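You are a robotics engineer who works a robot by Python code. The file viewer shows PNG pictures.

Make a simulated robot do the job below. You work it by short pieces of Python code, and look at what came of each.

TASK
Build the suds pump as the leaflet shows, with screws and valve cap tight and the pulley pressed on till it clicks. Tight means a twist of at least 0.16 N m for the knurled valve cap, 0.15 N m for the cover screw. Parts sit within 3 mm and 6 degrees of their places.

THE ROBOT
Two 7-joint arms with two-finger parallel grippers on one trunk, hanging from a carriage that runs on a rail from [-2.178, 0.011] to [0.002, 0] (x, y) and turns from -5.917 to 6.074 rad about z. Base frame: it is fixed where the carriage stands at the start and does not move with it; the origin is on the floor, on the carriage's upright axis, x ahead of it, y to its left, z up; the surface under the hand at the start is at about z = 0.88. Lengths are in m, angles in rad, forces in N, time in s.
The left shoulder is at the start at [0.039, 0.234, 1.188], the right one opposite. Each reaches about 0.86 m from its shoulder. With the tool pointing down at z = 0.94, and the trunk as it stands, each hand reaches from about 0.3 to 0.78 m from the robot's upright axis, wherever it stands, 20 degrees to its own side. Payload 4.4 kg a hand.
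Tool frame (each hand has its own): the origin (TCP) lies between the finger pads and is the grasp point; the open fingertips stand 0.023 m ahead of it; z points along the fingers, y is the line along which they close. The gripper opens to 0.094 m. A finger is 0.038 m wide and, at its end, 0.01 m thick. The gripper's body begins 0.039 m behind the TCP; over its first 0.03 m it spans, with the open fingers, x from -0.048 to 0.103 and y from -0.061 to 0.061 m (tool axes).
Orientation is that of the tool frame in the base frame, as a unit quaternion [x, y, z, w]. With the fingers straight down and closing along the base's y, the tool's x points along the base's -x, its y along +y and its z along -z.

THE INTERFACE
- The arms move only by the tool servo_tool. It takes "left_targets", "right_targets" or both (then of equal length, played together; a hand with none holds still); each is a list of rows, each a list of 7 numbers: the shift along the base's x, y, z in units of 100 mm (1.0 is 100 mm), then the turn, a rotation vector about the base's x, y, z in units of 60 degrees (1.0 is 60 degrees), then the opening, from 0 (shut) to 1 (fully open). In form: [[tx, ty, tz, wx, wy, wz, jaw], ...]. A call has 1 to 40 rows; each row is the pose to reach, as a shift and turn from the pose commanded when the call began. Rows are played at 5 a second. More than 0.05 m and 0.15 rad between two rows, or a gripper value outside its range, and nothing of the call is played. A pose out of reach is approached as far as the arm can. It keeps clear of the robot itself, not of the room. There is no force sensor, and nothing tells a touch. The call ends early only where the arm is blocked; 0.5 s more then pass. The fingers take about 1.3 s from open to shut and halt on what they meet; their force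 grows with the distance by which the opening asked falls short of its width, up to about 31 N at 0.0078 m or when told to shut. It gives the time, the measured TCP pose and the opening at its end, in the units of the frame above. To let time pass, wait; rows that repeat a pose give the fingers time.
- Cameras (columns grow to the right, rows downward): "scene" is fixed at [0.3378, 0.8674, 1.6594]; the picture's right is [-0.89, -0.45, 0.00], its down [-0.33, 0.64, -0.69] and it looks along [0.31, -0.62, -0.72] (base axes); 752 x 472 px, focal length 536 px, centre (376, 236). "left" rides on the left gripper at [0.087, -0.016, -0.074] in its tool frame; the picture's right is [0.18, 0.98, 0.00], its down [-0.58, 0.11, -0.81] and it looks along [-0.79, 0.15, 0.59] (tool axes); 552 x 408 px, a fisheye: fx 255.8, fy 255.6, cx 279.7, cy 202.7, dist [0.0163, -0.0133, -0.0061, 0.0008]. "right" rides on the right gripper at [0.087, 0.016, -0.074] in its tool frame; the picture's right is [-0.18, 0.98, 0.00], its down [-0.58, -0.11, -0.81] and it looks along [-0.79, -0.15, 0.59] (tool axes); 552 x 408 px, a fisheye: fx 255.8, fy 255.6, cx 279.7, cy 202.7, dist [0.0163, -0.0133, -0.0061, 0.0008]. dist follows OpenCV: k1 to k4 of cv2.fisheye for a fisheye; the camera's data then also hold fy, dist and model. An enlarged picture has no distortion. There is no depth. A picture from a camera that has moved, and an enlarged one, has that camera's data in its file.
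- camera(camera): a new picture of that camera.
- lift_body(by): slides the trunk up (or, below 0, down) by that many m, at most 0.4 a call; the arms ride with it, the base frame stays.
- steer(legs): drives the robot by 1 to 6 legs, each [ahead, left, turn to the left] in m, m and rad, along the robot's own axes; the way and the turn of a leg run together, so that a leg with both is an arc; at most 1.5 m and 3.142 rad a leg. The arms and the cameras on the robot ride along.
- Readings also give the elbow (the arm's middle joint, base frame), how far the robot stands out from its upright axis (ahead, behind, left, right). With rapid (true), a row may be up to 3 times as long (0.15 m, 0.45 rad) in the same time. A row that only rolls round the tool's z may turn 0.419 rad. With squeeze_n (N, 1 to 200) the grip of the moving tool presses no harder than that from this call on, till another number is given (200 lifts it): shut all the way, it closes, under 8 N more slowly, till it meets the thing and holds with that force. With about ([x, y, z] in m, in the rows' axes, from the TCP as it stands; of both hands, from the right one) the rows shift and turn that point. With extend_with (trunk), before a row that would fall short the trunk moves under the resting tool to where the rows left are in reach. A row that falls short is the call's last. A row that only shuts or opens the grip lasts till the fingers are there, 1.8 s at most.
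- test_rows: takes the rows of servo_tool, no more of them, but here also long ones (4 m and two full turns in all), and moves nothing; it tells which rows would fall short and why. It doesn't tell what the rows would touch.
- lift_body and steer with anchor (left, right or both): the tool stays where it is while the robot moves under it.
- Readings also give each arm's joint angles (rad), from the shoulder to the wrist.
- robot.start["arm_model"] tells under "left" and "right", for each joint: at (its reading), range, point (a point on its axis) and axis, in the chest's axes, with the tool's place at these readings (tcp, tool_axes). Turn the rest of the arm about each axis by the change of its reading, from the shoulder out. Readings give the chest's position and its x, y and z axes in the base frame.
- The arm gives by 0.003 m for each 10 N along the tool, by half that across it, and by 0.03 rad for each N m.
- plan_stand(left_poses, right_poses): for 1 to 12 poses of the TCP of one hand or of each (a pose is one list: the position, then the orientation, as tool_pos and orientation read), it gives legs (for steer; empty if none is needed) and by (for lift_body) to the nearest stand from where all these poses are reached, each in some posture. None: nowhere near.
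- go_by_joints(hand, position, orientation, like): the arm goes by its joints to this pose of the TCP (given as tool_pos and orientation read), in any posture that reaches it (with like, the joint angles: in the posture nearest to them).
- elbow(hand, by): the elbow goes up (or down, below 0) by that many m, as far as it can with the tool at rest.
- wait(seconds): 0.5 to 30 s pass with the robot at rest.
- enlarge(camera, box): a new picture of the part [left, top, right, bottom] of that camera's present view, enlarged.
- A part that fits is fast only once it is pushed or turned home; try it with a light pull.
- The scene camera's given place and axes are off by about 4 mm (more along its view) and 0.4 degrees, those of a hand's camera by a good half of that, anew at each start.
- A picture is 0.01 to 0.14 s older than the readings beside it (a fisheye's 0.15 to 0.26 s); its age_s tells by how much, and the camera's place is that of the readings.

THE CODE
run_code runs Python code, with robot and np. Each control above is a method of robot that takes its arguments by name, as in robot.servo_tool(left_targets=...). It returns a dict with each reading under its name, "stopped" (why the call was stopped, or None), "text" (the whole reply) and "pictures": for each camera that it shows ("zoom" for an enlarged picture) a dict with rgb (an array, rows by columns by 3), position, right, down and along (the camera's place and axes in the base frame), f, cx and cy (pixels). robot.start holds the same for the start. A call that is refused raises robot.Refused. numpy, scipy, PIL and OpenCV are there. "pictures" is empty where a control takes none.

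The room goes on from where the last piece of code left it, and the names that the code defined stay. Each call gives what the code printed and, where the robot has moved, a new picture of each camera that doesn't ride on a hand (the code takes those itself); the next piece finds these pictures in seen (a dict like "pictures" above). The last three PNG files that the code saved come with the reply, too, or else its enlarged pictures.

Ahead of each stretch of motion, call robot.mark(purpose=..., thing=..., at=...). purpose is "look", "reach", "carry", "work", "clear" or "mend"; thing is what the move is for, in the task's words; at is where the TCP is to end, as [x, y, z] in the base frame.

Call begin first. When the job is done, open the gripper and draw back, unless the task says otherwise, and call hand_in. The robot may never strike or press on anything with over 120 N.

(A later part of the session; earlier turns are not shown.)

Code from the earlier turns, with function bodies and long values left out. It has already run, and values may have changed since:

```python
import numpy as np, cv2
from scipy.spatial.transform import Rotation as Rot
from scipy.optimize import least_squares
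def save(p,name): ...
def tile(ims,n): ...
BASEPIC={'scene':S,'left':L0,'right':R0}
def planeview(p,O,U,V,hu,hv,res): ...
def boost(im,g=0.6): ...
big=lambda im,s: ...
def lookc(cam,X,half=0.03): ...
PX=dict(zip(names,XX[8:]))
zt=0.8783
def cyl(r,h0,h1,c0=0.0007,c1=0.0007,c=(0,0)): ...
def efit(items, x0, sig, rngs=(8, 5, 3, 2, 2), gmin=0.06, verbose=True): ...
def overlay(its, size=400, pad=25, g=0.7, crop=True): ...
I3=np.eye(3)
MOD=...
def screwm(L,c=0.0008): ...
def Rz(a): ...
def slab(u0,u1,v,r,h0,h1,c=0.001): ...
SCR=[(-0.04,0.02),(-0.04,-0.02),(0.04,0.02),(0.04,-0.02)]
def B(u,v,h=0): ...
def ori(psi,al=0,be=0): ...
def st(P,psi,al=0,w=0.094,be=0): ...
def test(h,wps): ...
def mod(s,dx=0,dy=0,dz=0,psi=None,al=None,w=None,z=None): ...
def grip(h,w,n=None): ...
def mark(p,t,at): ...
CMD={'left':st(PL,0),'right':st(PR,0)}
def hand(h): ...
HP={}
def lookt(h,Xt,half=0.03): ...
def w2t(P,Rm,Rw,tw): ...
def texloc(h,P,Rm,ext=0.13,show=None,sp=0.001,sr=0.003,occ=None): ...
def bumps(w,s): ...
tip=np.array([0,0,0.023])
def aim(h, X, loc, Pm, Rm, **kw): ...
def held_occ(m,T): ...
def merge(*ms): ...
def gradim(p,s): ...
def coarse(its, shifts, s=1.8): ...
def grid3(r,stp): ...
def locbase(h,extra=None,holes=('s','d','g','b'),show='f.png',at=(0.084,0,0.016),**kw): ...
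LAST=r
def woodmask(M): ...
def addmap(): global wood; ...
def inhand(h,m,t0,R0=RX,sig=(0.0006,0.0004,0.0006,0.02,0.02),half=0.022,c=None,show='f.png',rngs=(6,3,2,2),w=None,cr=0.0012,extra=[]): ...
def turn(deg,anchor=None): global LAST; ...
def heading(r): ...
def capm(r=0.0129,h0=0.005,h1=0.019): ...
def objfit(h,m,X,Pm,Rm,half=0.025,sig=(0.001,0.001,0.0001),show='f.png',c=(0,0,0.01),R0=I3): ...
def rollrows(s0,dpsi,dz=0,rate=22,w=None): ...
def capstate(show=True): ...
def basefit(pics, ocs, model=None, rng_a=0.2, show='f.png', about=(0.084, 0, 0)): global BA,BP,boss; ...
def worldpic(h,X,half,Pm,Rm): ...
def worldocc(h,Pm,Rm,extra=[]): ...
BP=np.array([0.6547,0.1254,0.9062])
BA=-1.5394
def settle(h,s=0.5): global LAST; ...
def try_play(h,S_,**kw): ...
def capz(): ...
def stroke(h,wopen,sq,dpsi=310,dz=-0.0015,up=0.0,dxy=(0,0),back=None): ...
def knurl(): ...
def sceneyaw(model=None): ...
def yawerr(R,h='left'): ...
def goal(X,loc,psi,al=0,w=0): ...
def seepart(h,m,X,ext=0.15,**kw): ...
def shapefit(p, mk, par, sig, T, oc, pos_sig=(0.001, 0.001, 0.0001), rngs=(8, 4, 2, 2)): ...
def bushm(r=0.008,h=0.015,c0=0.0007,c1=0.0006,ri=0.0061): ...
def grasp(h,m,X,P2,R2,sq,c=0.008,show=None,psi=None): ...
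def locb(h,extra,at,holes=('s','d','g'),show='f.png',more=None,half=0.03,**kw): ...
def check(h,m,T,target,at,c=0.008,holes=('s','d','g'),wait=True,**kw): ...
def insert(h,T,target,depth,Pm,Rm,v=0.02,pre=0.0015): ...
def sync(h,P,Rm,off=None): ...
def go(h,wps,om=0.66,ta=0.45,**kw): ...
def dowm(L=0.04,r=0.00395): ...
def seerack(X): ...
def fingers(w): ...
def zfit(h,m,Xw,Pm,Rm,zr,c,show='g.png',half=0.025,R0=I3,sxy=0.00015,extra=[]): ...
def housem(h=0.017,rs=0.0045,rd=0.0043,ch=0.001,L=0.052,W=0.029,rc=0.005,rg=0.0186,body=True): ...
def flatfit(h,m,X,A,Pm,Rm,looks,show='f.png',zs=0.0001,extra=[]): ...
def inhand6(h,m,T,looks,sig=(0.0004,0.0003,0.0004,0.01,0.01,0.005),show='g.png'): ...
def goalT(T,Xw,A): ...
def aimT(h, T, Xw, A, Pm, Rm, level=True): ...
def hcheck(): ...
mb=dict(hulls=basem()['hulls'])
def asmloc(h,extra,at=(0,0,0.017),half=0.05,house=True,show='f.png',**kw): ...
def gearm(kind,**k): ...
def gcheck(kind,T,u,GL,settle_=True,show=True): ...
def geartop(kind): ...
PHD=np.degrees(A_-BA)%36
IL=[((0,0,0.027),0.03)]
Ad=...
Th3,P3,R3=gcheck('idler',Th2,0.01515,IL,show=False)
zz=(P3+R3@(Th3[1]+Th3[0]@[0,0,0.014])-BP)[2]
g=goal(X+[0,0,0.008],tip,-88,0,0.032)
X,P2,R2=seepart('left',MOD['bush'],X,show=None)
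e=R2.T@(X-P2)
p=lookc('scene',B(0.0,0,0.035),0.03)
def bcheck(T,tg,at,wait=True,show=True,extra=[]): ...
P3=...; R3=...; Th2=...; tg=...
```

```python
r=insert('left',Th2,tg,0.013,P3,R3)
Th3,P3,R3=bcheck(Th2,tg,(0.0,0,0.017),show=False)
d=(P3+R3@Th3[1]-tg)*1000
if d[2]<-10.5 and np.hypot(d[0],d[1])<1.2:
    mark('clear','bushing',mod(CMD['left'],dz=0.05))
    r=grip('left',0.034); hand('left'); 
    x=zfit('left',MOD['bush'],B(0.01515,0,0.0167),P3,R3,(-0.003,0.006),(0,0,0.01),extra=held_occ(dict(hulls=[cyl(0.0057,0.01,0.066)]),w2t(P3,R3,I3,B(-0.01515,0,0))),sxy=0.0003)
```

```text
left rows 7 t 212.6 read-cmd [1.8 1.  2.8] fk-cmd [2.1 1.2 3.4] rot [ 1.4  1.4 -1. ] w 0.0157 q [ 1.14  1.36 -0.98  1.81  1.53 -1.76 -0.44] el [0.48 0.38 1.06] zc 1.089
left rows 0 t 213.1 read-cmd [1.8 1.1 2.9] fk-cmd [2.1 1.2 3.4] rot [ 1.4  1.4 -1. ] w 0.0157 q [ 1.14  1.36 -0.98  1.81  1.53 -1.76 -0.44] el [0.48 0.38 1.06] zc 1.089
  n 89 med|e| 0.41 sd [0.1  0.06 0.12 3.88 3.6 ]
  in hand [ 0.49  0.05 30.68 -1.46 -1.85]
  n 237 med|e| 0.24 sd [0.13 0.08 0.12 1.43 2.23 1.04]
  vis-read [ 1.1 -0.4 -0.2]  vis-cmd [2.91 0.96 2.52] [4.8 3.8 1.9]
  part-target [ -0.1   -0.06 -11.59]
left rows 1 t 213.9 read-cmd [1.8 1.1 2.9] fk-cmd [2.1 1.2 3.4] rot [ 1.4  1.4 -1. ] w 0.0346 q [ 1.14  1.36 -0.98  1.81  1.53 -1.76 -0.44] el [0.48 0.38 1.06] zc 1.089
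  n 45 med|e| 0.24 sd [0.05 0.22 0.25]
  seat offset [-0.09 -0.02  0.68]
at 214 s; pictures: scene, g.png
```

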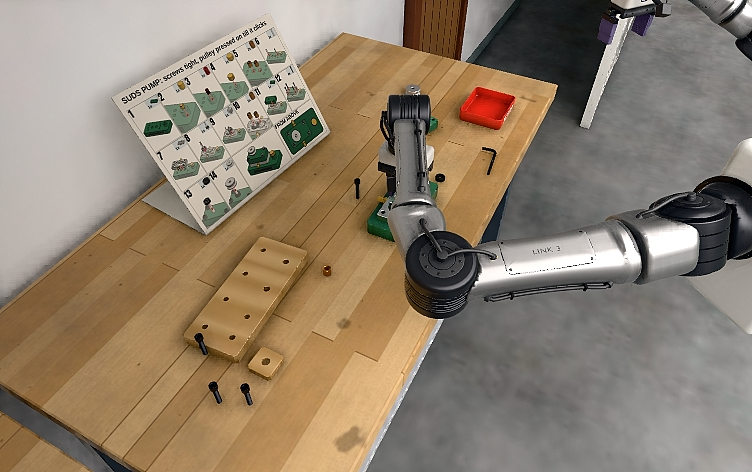

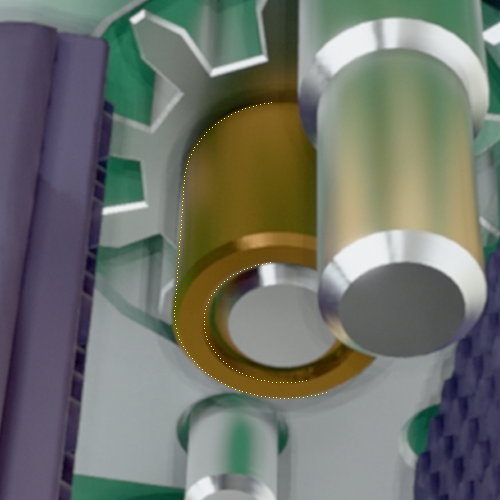

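```python
OFF=np.array([0.0025,0.001,0.0013])
X=np.r_[PX['b1'][:2],zt]
g=goal(X+[0,0,0.008],tip,-88,0,0.032)
mark('reach','bushing',g)
r=go('left',[(mod(CMD['left'],z=1.02),0.12,0.012),(mod(g,z=1.02),0.2,0.04),(mod(g,dz=0.02),0.12,0.005),(g,0.05)])
X,P2,R2=seepart('left',MOD['bush'],X,show=None)
e=R2.T@(X-P2)
p=lookc('scene',B(0.0,0,0.035),0.03); save(p,'h.png')
if abs(e[1])<0.0015 and abs(e[2]-0.031)<0.0025:
    Th=grasp('left',MOD['bush'],X,P2,R2,12)
    tg=B(-0.01515,0,0.0654)
    hov=goal(tg+[0,0,0.006],Th[1],-88)
    mark('carry','bushing',mod(hov,dz=-0.05))
    r=go('left',[(mod(CMD['left'],z=hov[2]+0.018),0.14,0.04),(mod(hov,dz=0.018),0.18,0.012),(hov,0.05)])
    Th2,P3,R3=bcheck(Th,tg,(-0.02,0,0.017))
    Xd,Ad=flatfit('left',geartop('drive'),B(-0.01515,0,-0.0133),BA+np.radians(PHD),P3,R3,[((0,0,0.055),0.03)],zs=0.0002,show='g.png',extra=held_occ(MOD['bush'],Th2))
```

```text
left rows 16 t 217.6 read-cmd [2.  0.9 3.6] fk-cmd [0.9 1.5 2.5] rot [ 0.   0.  -3.8] w 0.0324 q [ 0.99  1.66 -1.1   1.48  1.63 -1.47 -1.04] el [0.41 0.45 1.11] zc 1.089
left rows 0 t 218.1 read-cmd [1.9 0.9 3.7] fk-cmd [1.1 1.  3.1] rot [ 0.   0.  -3.8] w 0.0324 q [ 0.99  1.66 -1.1   1.48  1.63 -1.47 -1.04] el [0.41 0.45 1.11] zc 1.089
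  tex n 57 med 0.07 d [ 1.3  1.  -1.6 -0.6  0.2  2.4] sd [0.1 0.2 0.1 1.5 0.7 1. ] tex-cmd [2.31 2.05 1.51] [-0.3  0.1 -0.3]
  n 141 med|e| 0.35 sd [0.03 0.08 0.08]
  obj [0.7127 0.3233 0.8783] moved [0.2  0.1  0.04]
  part in tool [-0.95  0.36 31.18]
left rows 1 t 219.7 read-cmd [1.4 1.4 3.1] fk-cmd [1.5 1.4 3.9] rot [ 0.   0.  -3.8] w 0.0155 q [ 0.99  1.66 -1.1   1.48  1.63 -1.47 -1.04] el [0.41 0.45 1.11] zc 1.089
  n 119 med|e| 0.27 sd [0.11 0.07 0.13 4.31 3.36]
  in hand [-0.52  0.09 31.26 -3.17  5.58]
left rows 13 t 222.6 read-cmd [0.8 1.1 1.7] fk-cmd [0.4 0.4 0.8] rot [ 0.  0. -1.] w 0.0155 q [ 1.15  1.42 -0.88  1.81  1.58 -1.86 -0.49] el [0.47 0.39 1.08] zc 1.093
left rows 0 t 223.1 read-cmd [0.7 1.4 1.6] fk-cmd [0.5 1.2 1. ] rot [ 0.  0. -1.] w 0.0155 q [ 1.15  1.42 -0.88  1.81  1.58 -1.86 -0.49] el [0.46 0.39 1.08] zc 1.093
  n 105 med|e| 0.20 sd [0.1  0.04 0.11 3.36 3.59]
  in hand [-0.49  0.07 31.11  3.41  1.16]
  n 279 med|e| 0.18 sd [0.22 0.21 0.21 1.97 2.19 0.95]
  vis-read [ 1.8 -0.2  0.1]  vis-cmd [1.98 1.26 1.11] [-0.6  2.3 -0.2]
  part-target [-0.61  0.27  5.96]
  n 135 med|e| 0.43 sd [0.03 0.1  0.18 2.18]
  obj [0.6546 0.1408 0.8929] -81.24 deg moved [0.33 0.27 0.  ]
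at 223 s; pictures: scene, h.png, f.png, g.png
```

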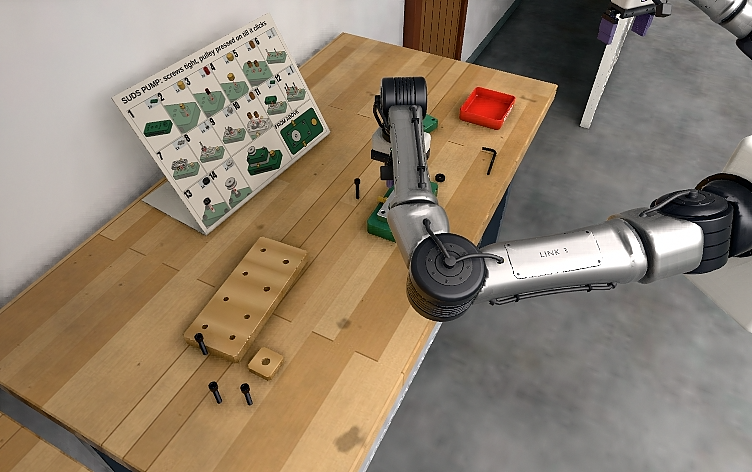

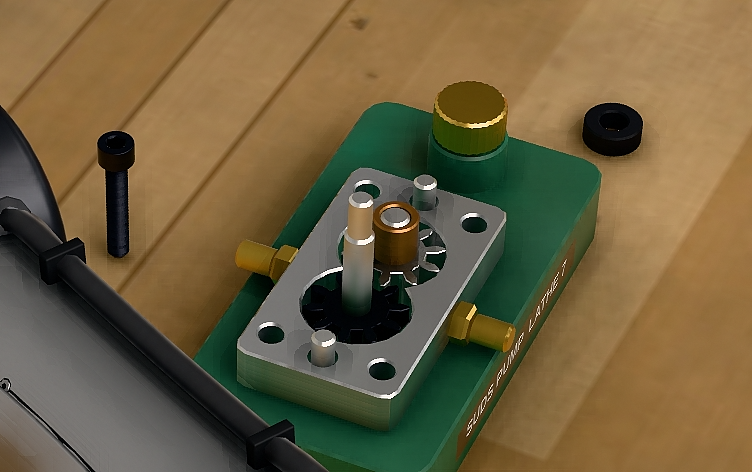

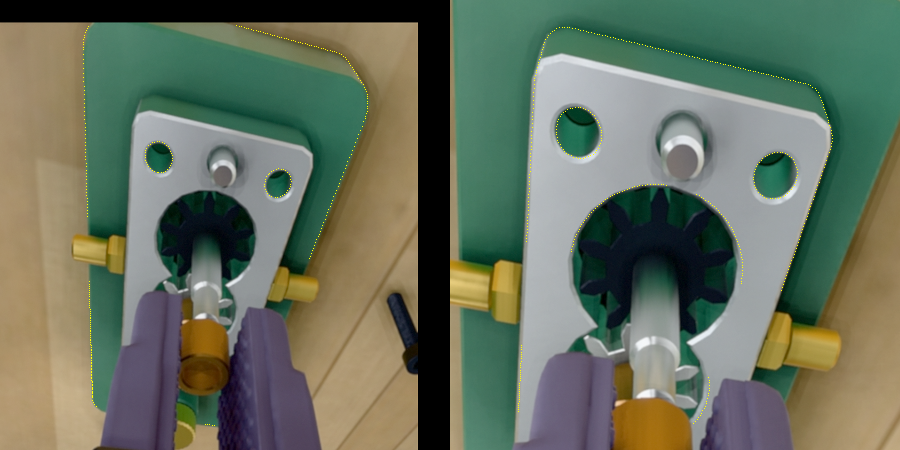

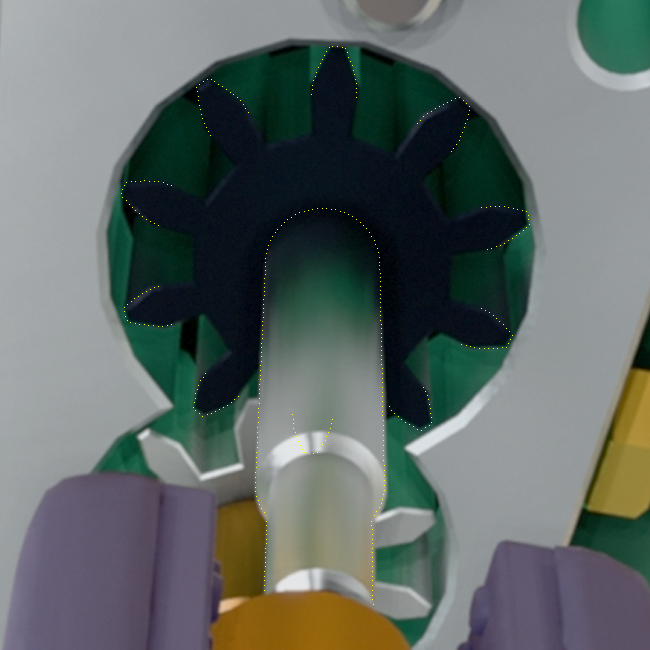

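```python
tg=tg+[0.0003,0.0002,0]
r=insert('left',Th2,tg,0.042,P3,R3,v=0.03)
Th3,P3,R3=bcheck(Th2,tg,(-0.02,0,0.017),show=False)
d=(P3+R3@Th3[1]-tg)*1000
if d[2]<-38 and np.hypot(d[0],d[1])<1.3:
    mark('clear','bushing',mod(CMD['left'],dz=0.05))
    r=grip('left',0.034); hand('left'); 
    x=zfit('left',MOD['bush'],B(-0.01515,0,0.0167),P3,R3,(-0.003,0.008),(0,0,0.012),sxy=0.0003)
def coverm(h=0.022,rs=0.0044,rh=0.0053,ch=0.001,L=0.052,W=0.029,rc=0.005):
    return dict(hulls=[slab(-L,L,W,rc,0,h,0.0008)],holes=[(c,rs,h,ch) for c in SCR]+[((-0.01515,0),rh,h,ch)])
CX=np.array([0.765,-0.203,zt]);CA=np.radians(180-15.4)
p=lookc('scene',CX+[0,0,0.01],0.05); m=coverm(); it=lambda x:[(p,m,(Rz(x[3]),x[:3]),())]
sh=grid3(0.004,0.0005); sh=sh[np.abs(sh[:,2])<1e-9]; CX=CX+sh[coarse(it(np.r_[CX,CA]),sh).argmax()]
x=efit(it,np.r_[CX,CA],[0.002,0.002,0.0001,0.03]); CX=x[:3];CA=x[3]; print(CX,np.degrees(CA))
save(overlay(it(x),700,40),'h.png')
```

```text
left rows 11 t 225.7 read-cmd [0.2 0.7 3.2] fk-cmd [1.2 1.  2.3] rot [ 0.  0. -1.] w 0.0155 q [ 1.06  1.44 -0.92  1.83  1.55 -1.73 -0.5 ] el [0.46 0.4  1.07] zc 1.093
left rows 0 t 226.2 read-cmd [0.2 0.7 3.1] fk-cmd [1.2 0.9 2.3] rot [ 0.  0. -1.] w 0.0155 q [ 1.06  1.44 -0.92  1.83  1.55 -1.73 -0.5 ] el [0.46 0.4  1.07] zc 1.093
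  n 84 med|e| 0.36 sd [0.13 0.06 0.14 3.08 3.66]
  in hand [-0.55  0.13 30.99 -3.78  1.84]
  n 291 med|e| 0.14 sd [0.1  0.11 0.13 1.73 1.78 0.93]
  vis-read [ 1.5  0.1 -0. ]  vis-cmd [2.06 1.14 2.37] [ 0.8 -0.5  0.6]
  part-target [  0.23  -0.14 -40.63]
left rows 1 t 227.0 read-cmd [0.2 0.7 3. ] fk-cmd [1.2 1.  2.3] rot [ 0.  0. -1.] w 0.0342 q [ 1.06  1.44 -0.92  1.83  1.55 -1.73 -0.5 ] el [0.46 0.4  1.07] zc 1.093
  n 86 med|e| 0.32 sd [0.03 0.21 0.27]
  seat offset [0.28 0.17 0.53]
  n 116 med|e| 0.33 sd [0.13 0.23 0.1  5.06]
[ 0.7661 -0.2029  0.8783] 164.0604620949082
at 227 s; pictures: scene, g.png, h.png
```

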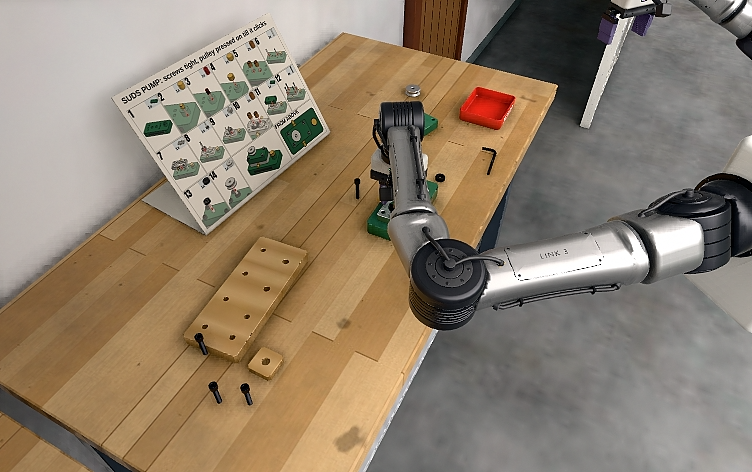

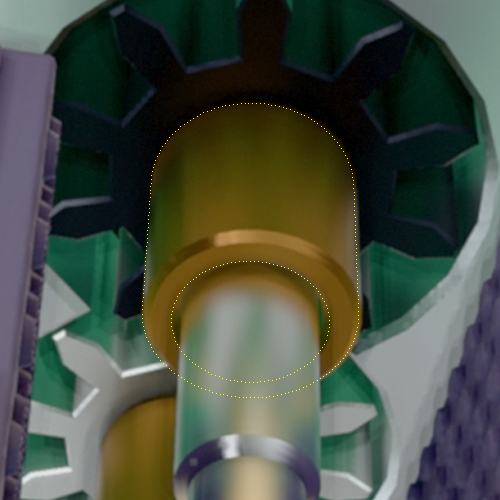

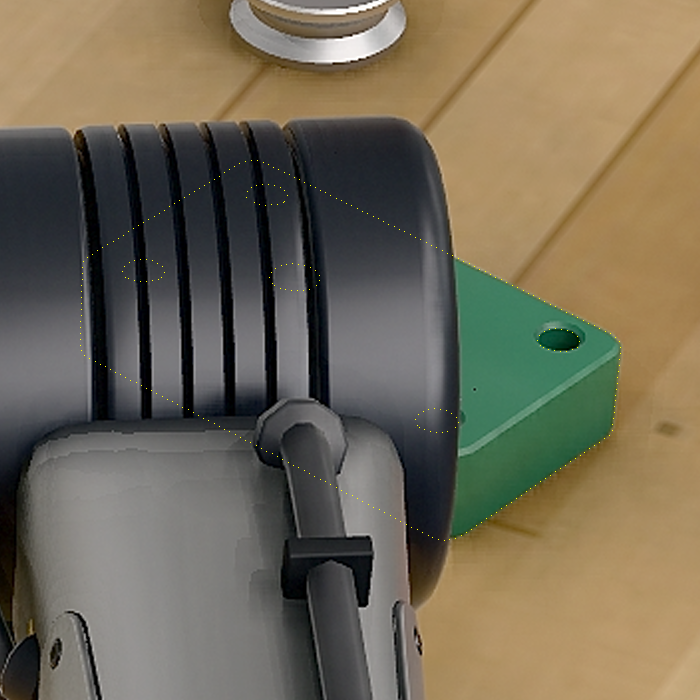

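```python
hand('left'); w=LAST['left_gripper_width']
ims=[]
for s in(-1,1):
    p=lookt('left',[0.019,s*(w/2+0.006),0.005],0.025)
    im=boost(planeview(p,[0.019,s*(w/2+0.008),0.003],[0,1,0],[0,0,1],0.016,0.024,0.00006)).copy()
    for k in range(-5,22,5):
        u=int(round((s*(k*0.001-0.008)+0.016)/0.00006))
        if 0<=u<im.shape[1]: im[::5,u]=[255,255,0]
    for k in range(0,45,5): im[int(round((0.023-k*0.001+0.021)/0.00006)),::5]=[255,255,0]
    ims.append(im)
save(tile(ims,2),'g.png')
```

```text
at 227 s; pictures: g.png
```

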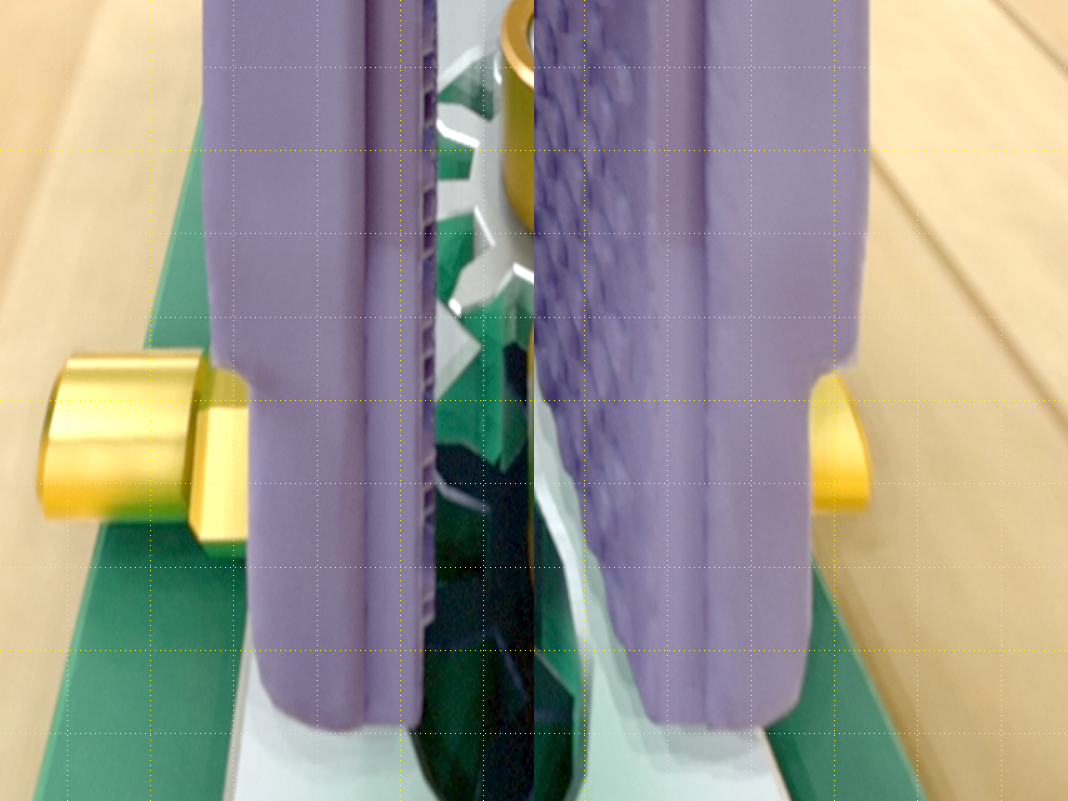

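```python
OFF=np.array([0.0025,0.001,0.0018])
psi=np.degrees(CA)-180
g=goal(CX+Rz(CA)@[0.004,0,0.007],tip,psi,6,0.08)
mark('reach','cover',g)
wps=[(mod(CMD['left'],z=1.02),0.12,0.012),(mod(g,z=1.02),0.22,0.05),(mod(g,dz=0.025),0.1)]
test('left',wps+[(g,0.05)])
r=go('left',wps,om=0.72); settle('left')
P,Rm=hand('left'); P2,R2=texloc('left',P,Rm,ext=0.15)
CL=[((0.03,0,0.015),0.04),((-0.02,0,0.022),0.04)]
for hh in (0.0215,0.022,0.0225):
    X_,A_=flatfit('left',coverm(hh),CX,CA,P2,R2,CL,show=None)
X_,A_=flatfit('left',coverm(),CX,CA,P2,R2,CL)
```

```text
test 20 every row is in reach
left rows 17 t 230.9 read-cmd [-0.2  1.1  3.3] fk-cmd [0.2 1.2 2.5] rot [ 0.2 -0.4  4.9] w 0.0797 q [ 1.43  0.46 -1.18  0.82  1.18 -1.64  0.7 ] el [0.53 0.06 1.06] zc 1.092
left rows 0 t 231.4 read-cmd [-0.2  1.   3.5] fk-cmd [0.  0.9 2.6] rot [ 0.2 -0.4  4.9] w 0.0797 q [ 1.43  0.46 -1.18  0.82  1.18 -1.64  0.7 ] el [0.53 0.06 1.06] zc 1.092
  tex n 146 med 0.07 d [ 1.6  0.1 -1.1 -1.7 -3.4  0.7] sd [0.1 0.1 0.1 0.7 0.5 0.5] tex-cmd [1.3  0.96 1.35] [-2.2 -4.2  4.6]
  n 466 med|e| 0.39 sd [0.04 0.02 0.04 0.57]
  obj [ 0.7662 -0.2026  0.8786] 164.58 deg moved [0.13 0.38 0.26]
  n 497 med|e| 0.16 sd [0.03 0.02 0.04 0.54]
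  obj [ 0.7662 -0.2026  0.8782] 164.58 deg moved [ 0.18  0.38 -0.15]
  n 387 med|e| 0.30 sd [0.04 0.02 0.05 0.58]
  obj [ 0.7663 -0.2026  0.8779] 164.56 deg moved [ 0.25  0.39 -0.43]
  n 501 med|e| 0.16 sd [0.03 0.02 0.04 0.55]
  obj [ 0.7662 -0.2026  0.8781] 164.57 deg moved [ 0.17  0.38 -0.15]
at 231 s; pictures: scene, f.png
```

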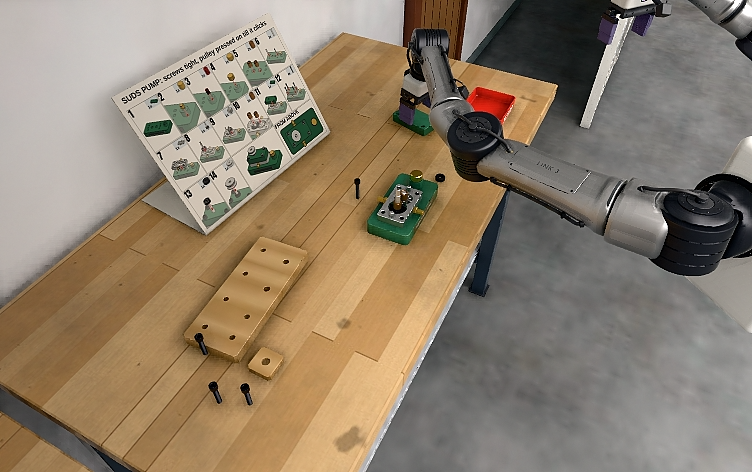

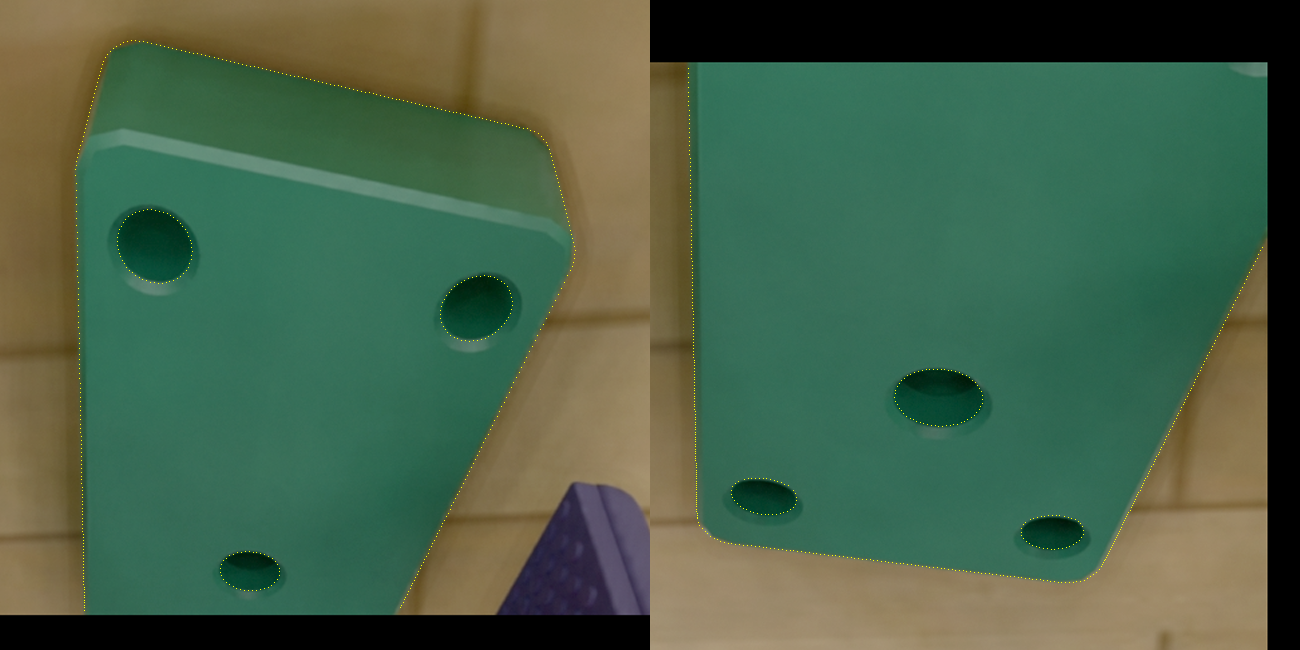

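```python
p=lookc('scene',B(0.015,0,0.015),0.06)
capo=[cyl(0.0145,0,0.032,0,0,(0.084,0))@Rz(BA).T+BP, slab(-0.008,0.008,0.052,0.002,0,0.017)@Rz(BA).T+BP,cyl(0.006,0.017,0.066,0,0,(-0.01515,0))@Rz(BA).T+BP]
xb=efit(lambda x:[(p,mb,(Rz(x[3]),x[:3]),capo)],np.r_[BP,BA],[0.001,0.001,0.0001,0.02],rngs=(3,2,2)); print('base',(xb-np.r_[BP,BA])*1000)
hm=dict(MOD['house']); hm['holes']=hm['holes'][:4]
xh=efit(lambda x:[(p,hm,(Rz(x[3]),x[:3]),capo)],np.r_[BP,BA],[0.001,0.001,0.0001,0.02],rngs=(3,2,2)); print('house',(xh-np.r_[BP,BA])*1000)
BP[:2]=xb[:2];BA=xb[3]; HOFF=np.r_[xh[:2]-xb[:2],0]; print(HOFF)
MOD['cover']=coverm(); CX,CA=X_,A_; CX[2]=zt
g=aim('left',CX+Rz(CA)@[0.004,0,0.007],tip,P2,R2,w=0.072,psi=CMD['left'][3]+np.degrees(CA)-180-np.degrees(np.arctan2(-R2[1,0],-R2[0,0])))
r=go('left',[(g,0.05)]); r=grip('left',0,200)
P,Rm=hand('left'); P2,R2=texloc('left',P,Rm,ext=0.15)
X_,A_=flatfit('left',MOD['cover'],CX,CA,P2,R2,CL,show=None)
Th=w2t(P2,R2,Rz(A_),X_); print(Th[1]*1000)
def goalT(T,Xw,A,psi0):
    Rm=Rz(A)@T[0].T; so=least_squares(lambda a:Rot.from_matrix(ori(*a)@Rm.T).as_rotvec(),[psi0,CMD['left'][4],0]); return st(Xw-Rm@T[1]-OFF,so.x[0],so.x[1],0,so.x[2])
hov=goalT(Th,B(0,0,0.055),BA,92); print(hov)
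if abs(LAST['left_gripper_width']-0.057)<0.003:
    mark('carry','cover',mod(hov,dz=-0.038))
    r=go('left',[(mod(CMD['left'],z=hov[2]+0.028,psi=CMD['left'][3]+10),0.12,0.05),(mod(hov,dz=0.028),0.18,0.008),(hov,0.04)],om=0.7); settle('left'); hand('left')
    Th2=inhand6('left',MOD['cover'],Th,CL)
    save(big(BASEPIC['left']['rgb'],1.5),'h.png')
    P3,R3=asmloc('left',held_occ(MOD['cover'],Th2),at=(0.04,0,0.017),half=0.045)
    for u in(-0.043,-0.01515,0.043): print('cover-base',np.round((P3+R3@(Th2[1]+Th2[0]@[u,0,0])-B(u,0,0))*1000,2))
    print('axis',R3@Th2[0][:,2])
```

```text
n 208 med|e| 0.16 sd [0.07 0.14 0.1  1.02]
base [-0.1215 -0.0219  0.0041 -1.7889]
  n 221 med|e| 0.40 sd [0.07 0.13 0.1  1.64]
house [-0.22    0.1103 -0.026  -0.3812]
[-0.0001  0.0001  0.    ]
left rows 5 t 232.9 read-cmd [ 1.1 -0.1  1.5] fk-cmd [2.7 1.7 2.2] rot [ 0.2 -0.4  0.6] w 0.0745 q [ 1.4   0.46 -1.18  0.79  1.17 -1.6   0.68] el [0.53 0.05 1.04] zc 1.092
left rows 1 t 234.2 read-cmd [ 1.  -0.3  1.5] fk-cmd [2.7 1.7 2.2] rot [ 0.2 -0.4  0.6] w 0.0580 q [ 1.4   0.46 -1.18  0.79  1.17 -1.6   0.68] el [0.53 0.05 1.04] zc 1.092
  tex n 107 med 0.06 d [ 1.5 -0.2 -0.7 -0.9 -3.7 -0.2] sd [0.1 0.1 0.1 0.7 1.1 0.7] tex-cmd [3.22 0.58 0.75] [-1.1 -5.6  0.2]
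  n 302 med|e| 0.15 sd [0.03 0.02 0.05 0.66]
  obj [ 0.7662 -0.2024  0.8784] 164.31 deg moved [-0.01  0.19  0.06]
[-1.2486  0.0128 29.5178]
[ 0.6522  0.1199  0.9886 91.6933  6.3277  0.0276  0.    ]
left rows 22 t 239.8 read-cmd [ 1.9 -0.8  1.4] fk-cmd [ 2.9 -0.7  1.3] rot [-1.5 -0.5 -4.1] w 0.0580 q [ 1.44  1.36 -1.25  1.8   1.54 -1.87  2.69] el [0.49 0.37 1.09] zc 1.093
left rows 0 t 240.3 read-cmd [ 2.1 -0.4  1.6] fk-cmd [ 2.9 -0.7  1.3] rot [-1.5 -0.5 -4.1] w 0.0580 q [ 1.44  1.36 -1.25  1.8   1.54 -1.87  2.69] el [0.49 0.37 1.09] zc 1.093
  n 329 med|e| 0.21 sd [0.05 0.03 0.06 1.97 1.11 0.63]
  slip in hand [-0.08  0.02  0.16 -0.47  3.29 -0.92]
  n 267 med|e| 0.10 sd [0.14 0.2  0.17 2.35 1.85 1.25]
  vis-read [ 0.9  1.6 -0.9]  vis-cmd [3.39 1.51 0.71] [ 1.1 -0.1 -2.7]
cover-base [ 1.04  0.67 53.96]
cover-base [ 0.94  0.66 53.84]
cover-base [ 0.73  0.66 53.59]
axis [ 0.0004 -0.0043  1.    ]
at 240 s; pictures: scene, g.png, h.png, f.png
```

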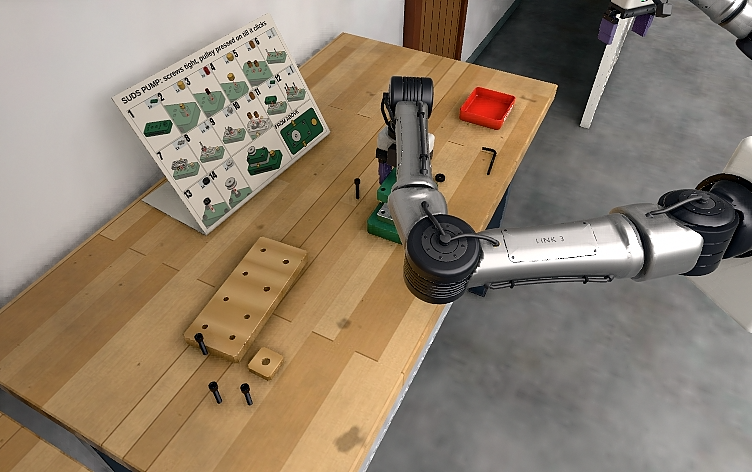

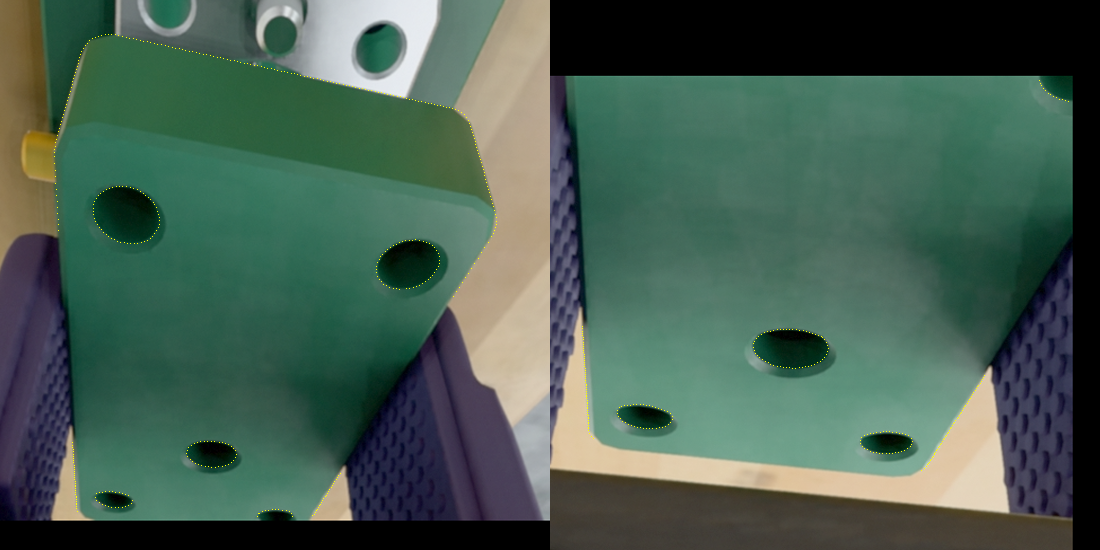

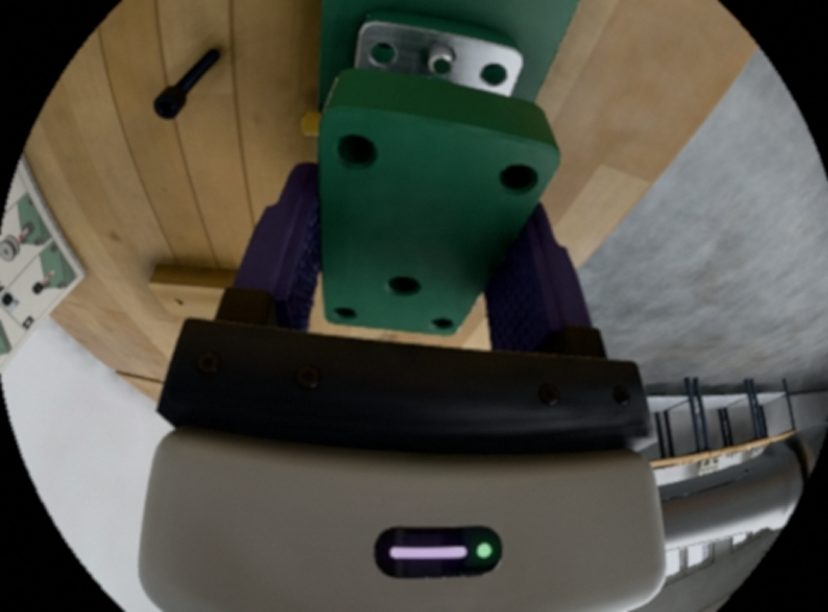

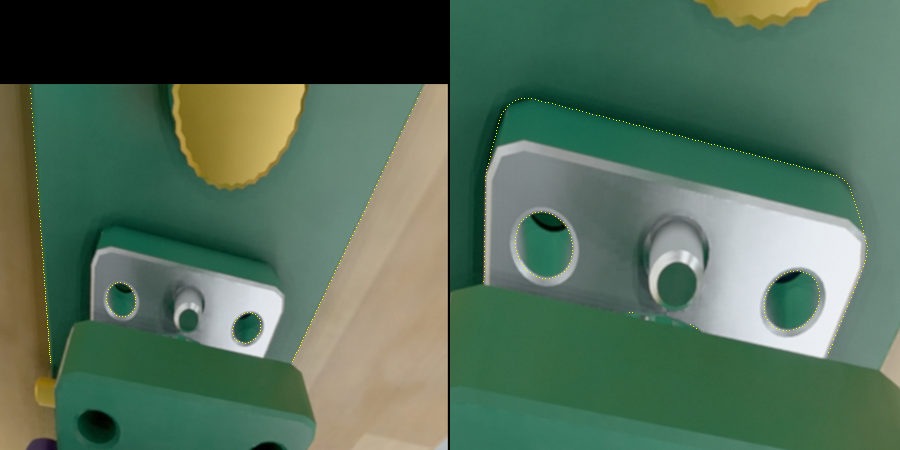

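```python
def ccheck(T,show=True):
    settle('left'); hand('left')
    T2=inhand6('left',MOD['cover'],T,CL,show='g.png' if show else None)
    P3,R3=asmloc('left',held_occ(MOD['cover'],T2),at=(0.045,0,0.012),half=0.045,show='f.png' if show else None)
    for u in(-0.043,0.043): print('cover-base',np.round((P3+R3@(T2[1]+T2[0]@[u,0,0])-B(u,0,0))*1000,2))
    return T2,P3,R3
g=aimT('left',Th2,B(0,0,0.036),BA,P3,R3)
r=go('left',[(mod(g,dz=0.015),0.015,0.001),(g,0.025)])
Th3,P3,R3=ccheck(Th2)
```

```text
left rows 7 t 242.1 read-cmd [1.1 1.9 2.7] fk-cmd [1.5 0.6 2.2] rot [ 3.  -0.6  2.2] w 0.0580 q [ 1.4   1.37 -1.26  1.81  1.53 -1.82  2.7 ] el [0.48 0.38 1.08] zc 1.093
left rows 0 t 242.6 read-cmd [1.1 1.9 2.8] fk-cmd [1.6 0.3 2.1] rot [ 3.  -0.6  2.2] w 0.0580 q [ 1.4   1.37 -1.26  1.81  1.53 -1.82  2.7 ] el [0.48 0.38 1.08] zc 1.093
  n 310 med|e| 0.19 sd [0.05 0.03 0.06 2.   1.12 0.61]
  slip in hand [-0.02 -0.02  0.07  0.89  0.7   0.31]
  n 197 med|e| 0.09 sd [0.13 0.18 0.19 2.51 2.14 1.39]
  vis-read [ 0.8  0.9 -0.9]  vis-cmd [1.74 1.88 0.96] [2.8 0.4 1.8]
cover-base [-1.86  0.44 36.3 ]
cover-base [-1.45  0.46 36.09]
at 243 s; pictures: scene, g.png, f.png
```

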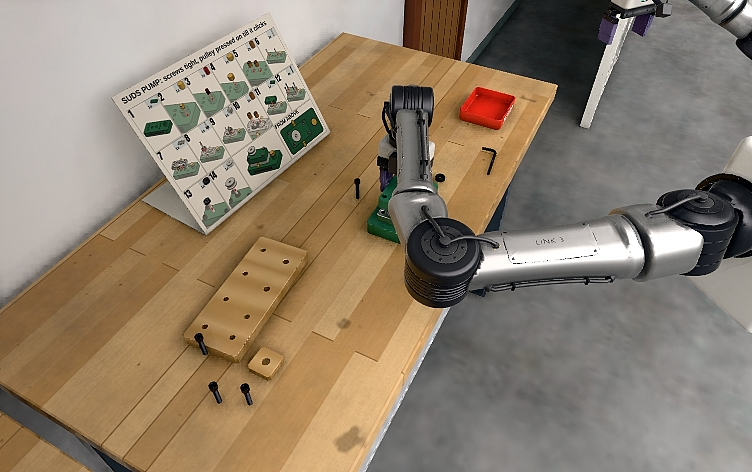

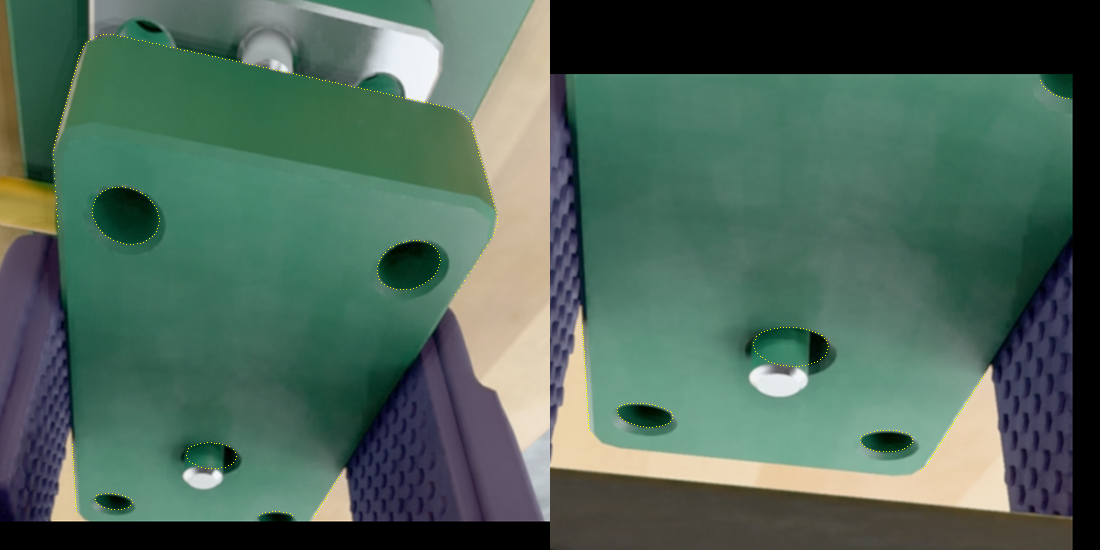

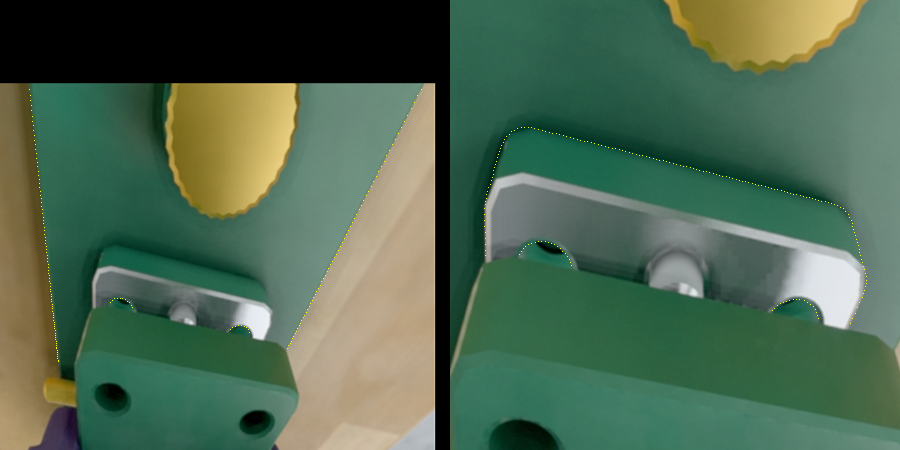

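```python
g=aimT('left',Th3,B(0,0,0.029),BA,P3,R3); d=g-CMD['left']; print(d)
g[:2]=CMD['left'][:2]+0.7*d[:2]; g[3:6]=CMD['left'][3:6]+0.7*d[3:6]
r=go('left',[(mod(g,dz=0.0055),0.008,0.0005),(g,0.012)])
Th3,P3,R3=ccheck(Th2)
```

```text
[ 0.0016 -0.0004 -0.0072 -0.2772 -0.1412  0.0232  0.    ]
left rows 6 t 244.0 read-cmd [0.4 1.6 2.7] fk-cmd [ 2.4 -0.1  2.5] rot [3.3 0.6 5.6] w 0.0580 q [ 1.39  1.37 -1.26  1.81  1.52 -1.81  2.7 ] el [0.48 0.38 1.09] zc 1.093
left rows 0 t 244.5 read-cmd [0.4 1.8 2.8] fk-cmd [ 2.4 -0.1  2.5] rot [3.3 0.6 5.6] w 0.0580 q [ 1.39  1.37 -1.26  1.81  1.52 -1.81  2.7 ] el [0.48 0.38 1.09] zc 1.093
  n 329 med|e| 0.23 sd [0.04 0.03 0.06 1.95 1.15 0.62]
  slip in hand [-0.   -0.01  0.05 -0.29  0.11 -0.1 ]
  n 175 med|e| 0.07 sd [0.15 0.17 0.19 2.61 2.38 1.46]
  vis-read [ 1.   1.1 -1.8]  vis-cmd [2.45 2.15 1.11] [4.7 0.3 5.2]
cover-base [-0.02  0.44 29.26]
cover-base [ 0.37  0.45 29.09]
at 245 s; pictures: scene, g.png, f.png
```

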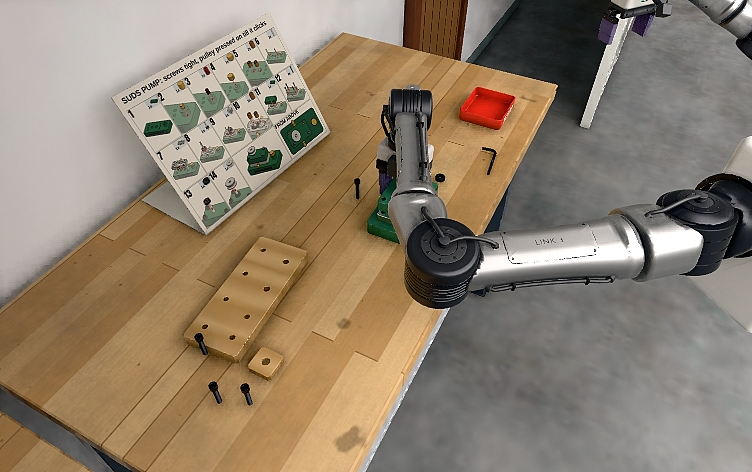

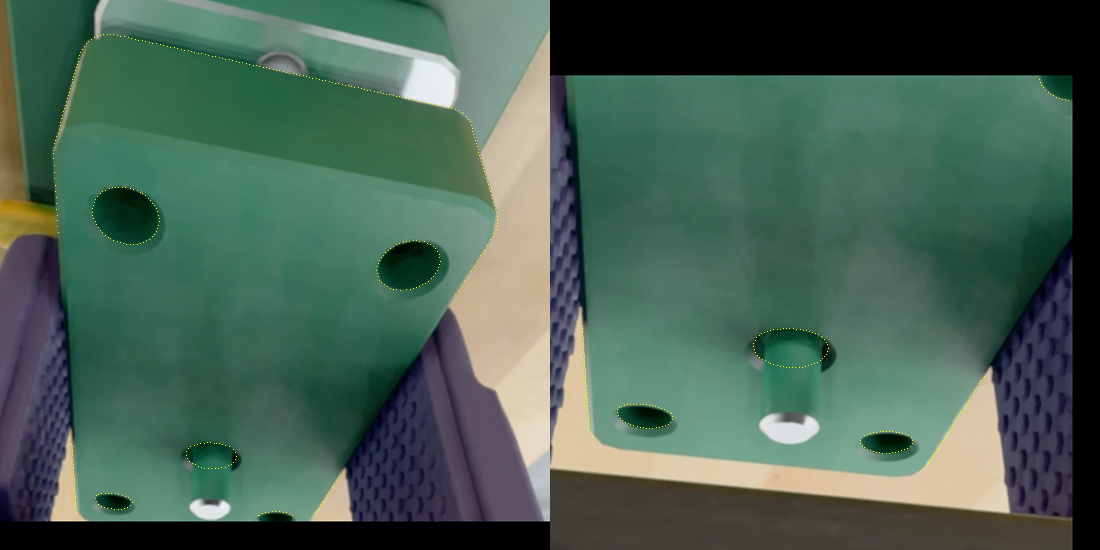

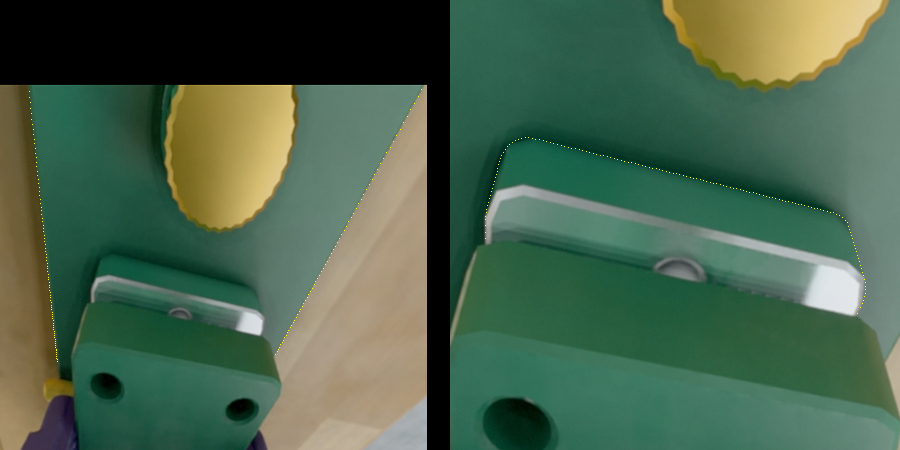

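```python
r=go('left',[(mod(CMD['left'],dx=-0.0001,dy=-0.0002,dz=-0.0128),0.015)])
Th3,P3,R3=ccheck(Th2)
```

```text
left rows 7 t 246.0 read-cmd [2.  1.7 2.8] fk-cmd [ 2.2 -1.   2.7] rot [ 4.7 -0.8  5.5] w 0.0580 q [ 1.37  1.37 -1.27  1.81  1.51 -1.78  2.7 ] el [0.48 0.37 1.08] zc 1.093
left rows 0 t 246.5 read-cmd [2.  1.7 2.8] fk-cmd [ 2.2 -1.1  2.8] rot [ 4.7 -0.8  5.5] w 0.0580 q [ 1.37  1.37 -1.27  1.81  1.51 -1.78  2.7 ] el [0.48 0.37 1.08] zc 1.093
  n 308 med|e| 0.19 sd [0.05 0.03 0.06 2.   1.11 0.62]
  slip in hand [-0.13 -0.02  0.14 -1.96  1.08  0.29]
  n 146 med|e| 0.15 sd [0.15 0.16 0.22 2.72 2.62 1.73]
  vis-read [ 0.9  1.3 -1. ]  vis-cmd [2.54 1.35 1.53] [ 6.3 -0.1  3.7]
cover-base [ 0.04 -0.38 16.93]
cover-base [ 0.33 -0.37 16.53]
at 247 s; pictures: scene, g.png, f.png
```

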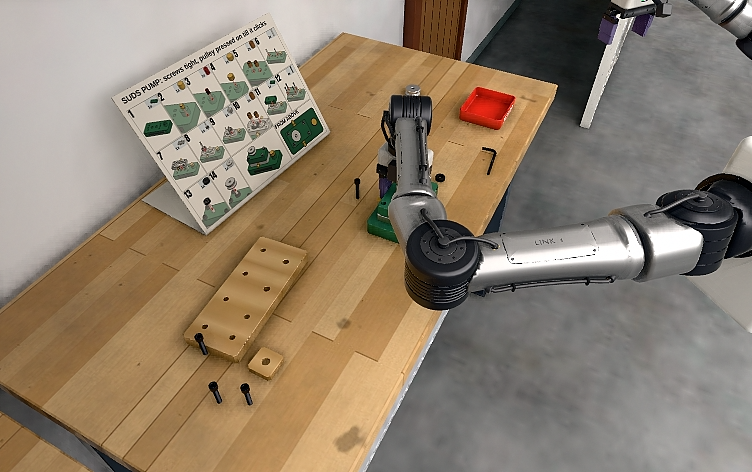

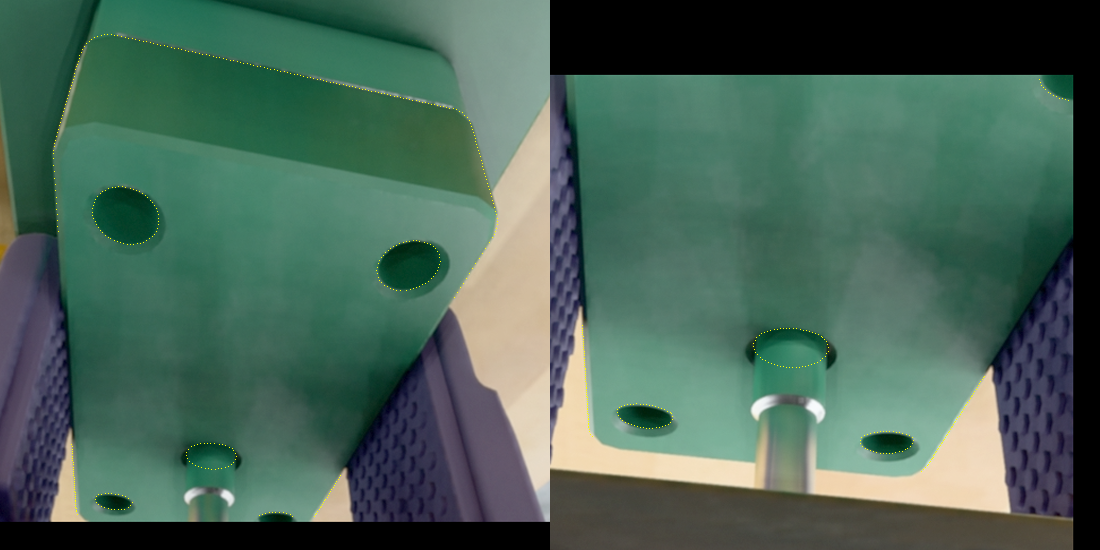

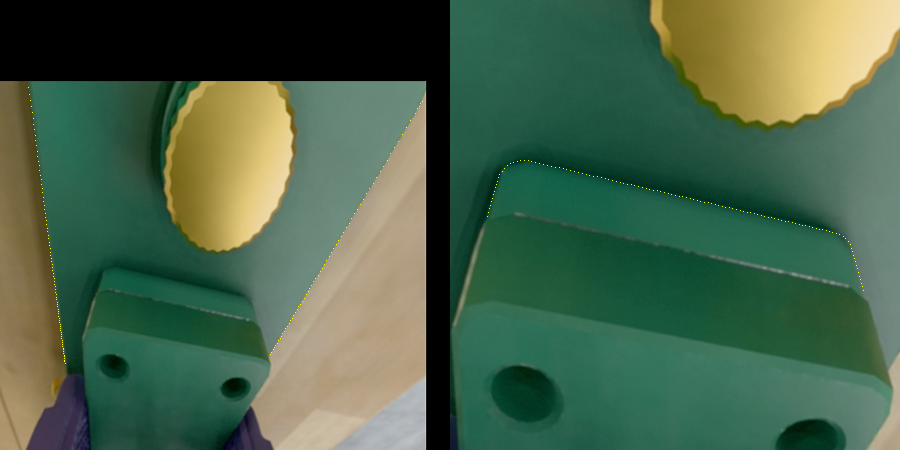

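```python
mark('clear','cover',mod(CMD['left'],dz=0.04))
r=grip('left',0.072)
OFF=np.array([0.0024,0.0012,0.0013])
MOD['screw']=screwm(0.044,0.0015)
X=np.r_[PX['s4'][:2],zt]
g=goal(X+[0,0,0.0435],tip,60,0,0.03)
mark('reach','cover screw',g)
r=go('left',[(mod(CMD['left'],z=1.01),0.1,0.008),(mod(g,z=1.01),0.18,0.025),(mod(g,dz=0.015),0.1,0.004),(g,0.05)],om=0.7)
X,P2,R2=seepart('left',MOD['screw'],X,c=(0,0,0.028),half=0.03)
p=lookc('scene',B(0.015,0,0.025),0.06); save(p,'g.png')
```

```text
left rows 1 t 248.1 read-cmd [1.9 1.9 2.8] fk-cmd [1.6 0.8 2. ] rot [-2.4 -5.1  3.9] w 0.0721 q [ 1.36  1.38 -1.27  1.82  1.51 -1.77  2.7 ] el [0.48 0.38 1.08] zc 1.092
left rows 13 t 251.0 read-cmd [0.4 1.4 2.3] fk-cmd [1.2 1.6 2.1] rot [ 1.  -1.7  2.8] w 0.0300 q [ 1.39  1.2  -1.26  1.35  1.47 -1.69  1.86] el [0.51 0.32 1.07] zc 1.091
left rows 0 t 251.5 read-cmd [0.5 1.4 2.4] fk-cmd [1.3 1.5 2.1] rot [ 1.  -1.7  2.8] w 0.0300 q [ 1.39  1.2  -1.26  1.35  1.47 -1.69  1.86] el [0.51 0.32 1.07] zc 1.091
  tex n 53 med 0.04 d [ 1.3  0.3 -1.2  1.2 -0.4  0.8] sd [0.1 0.2 0.2 1.4 1.8 0.8] tex-cmd [2.07 1.81 0.95] [ 2.6 -2.5  4.1]
  n 100 med|e| 0.18 sd [0.05 0.1  0.09]
  obj [0.7612 0.1117 0.8783] moved [-0.03  0.35 -0.02]
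  part in tool [ 0.31 -0.34 66.16]
at 252 s; pictures: scene, f.png, g.png
```

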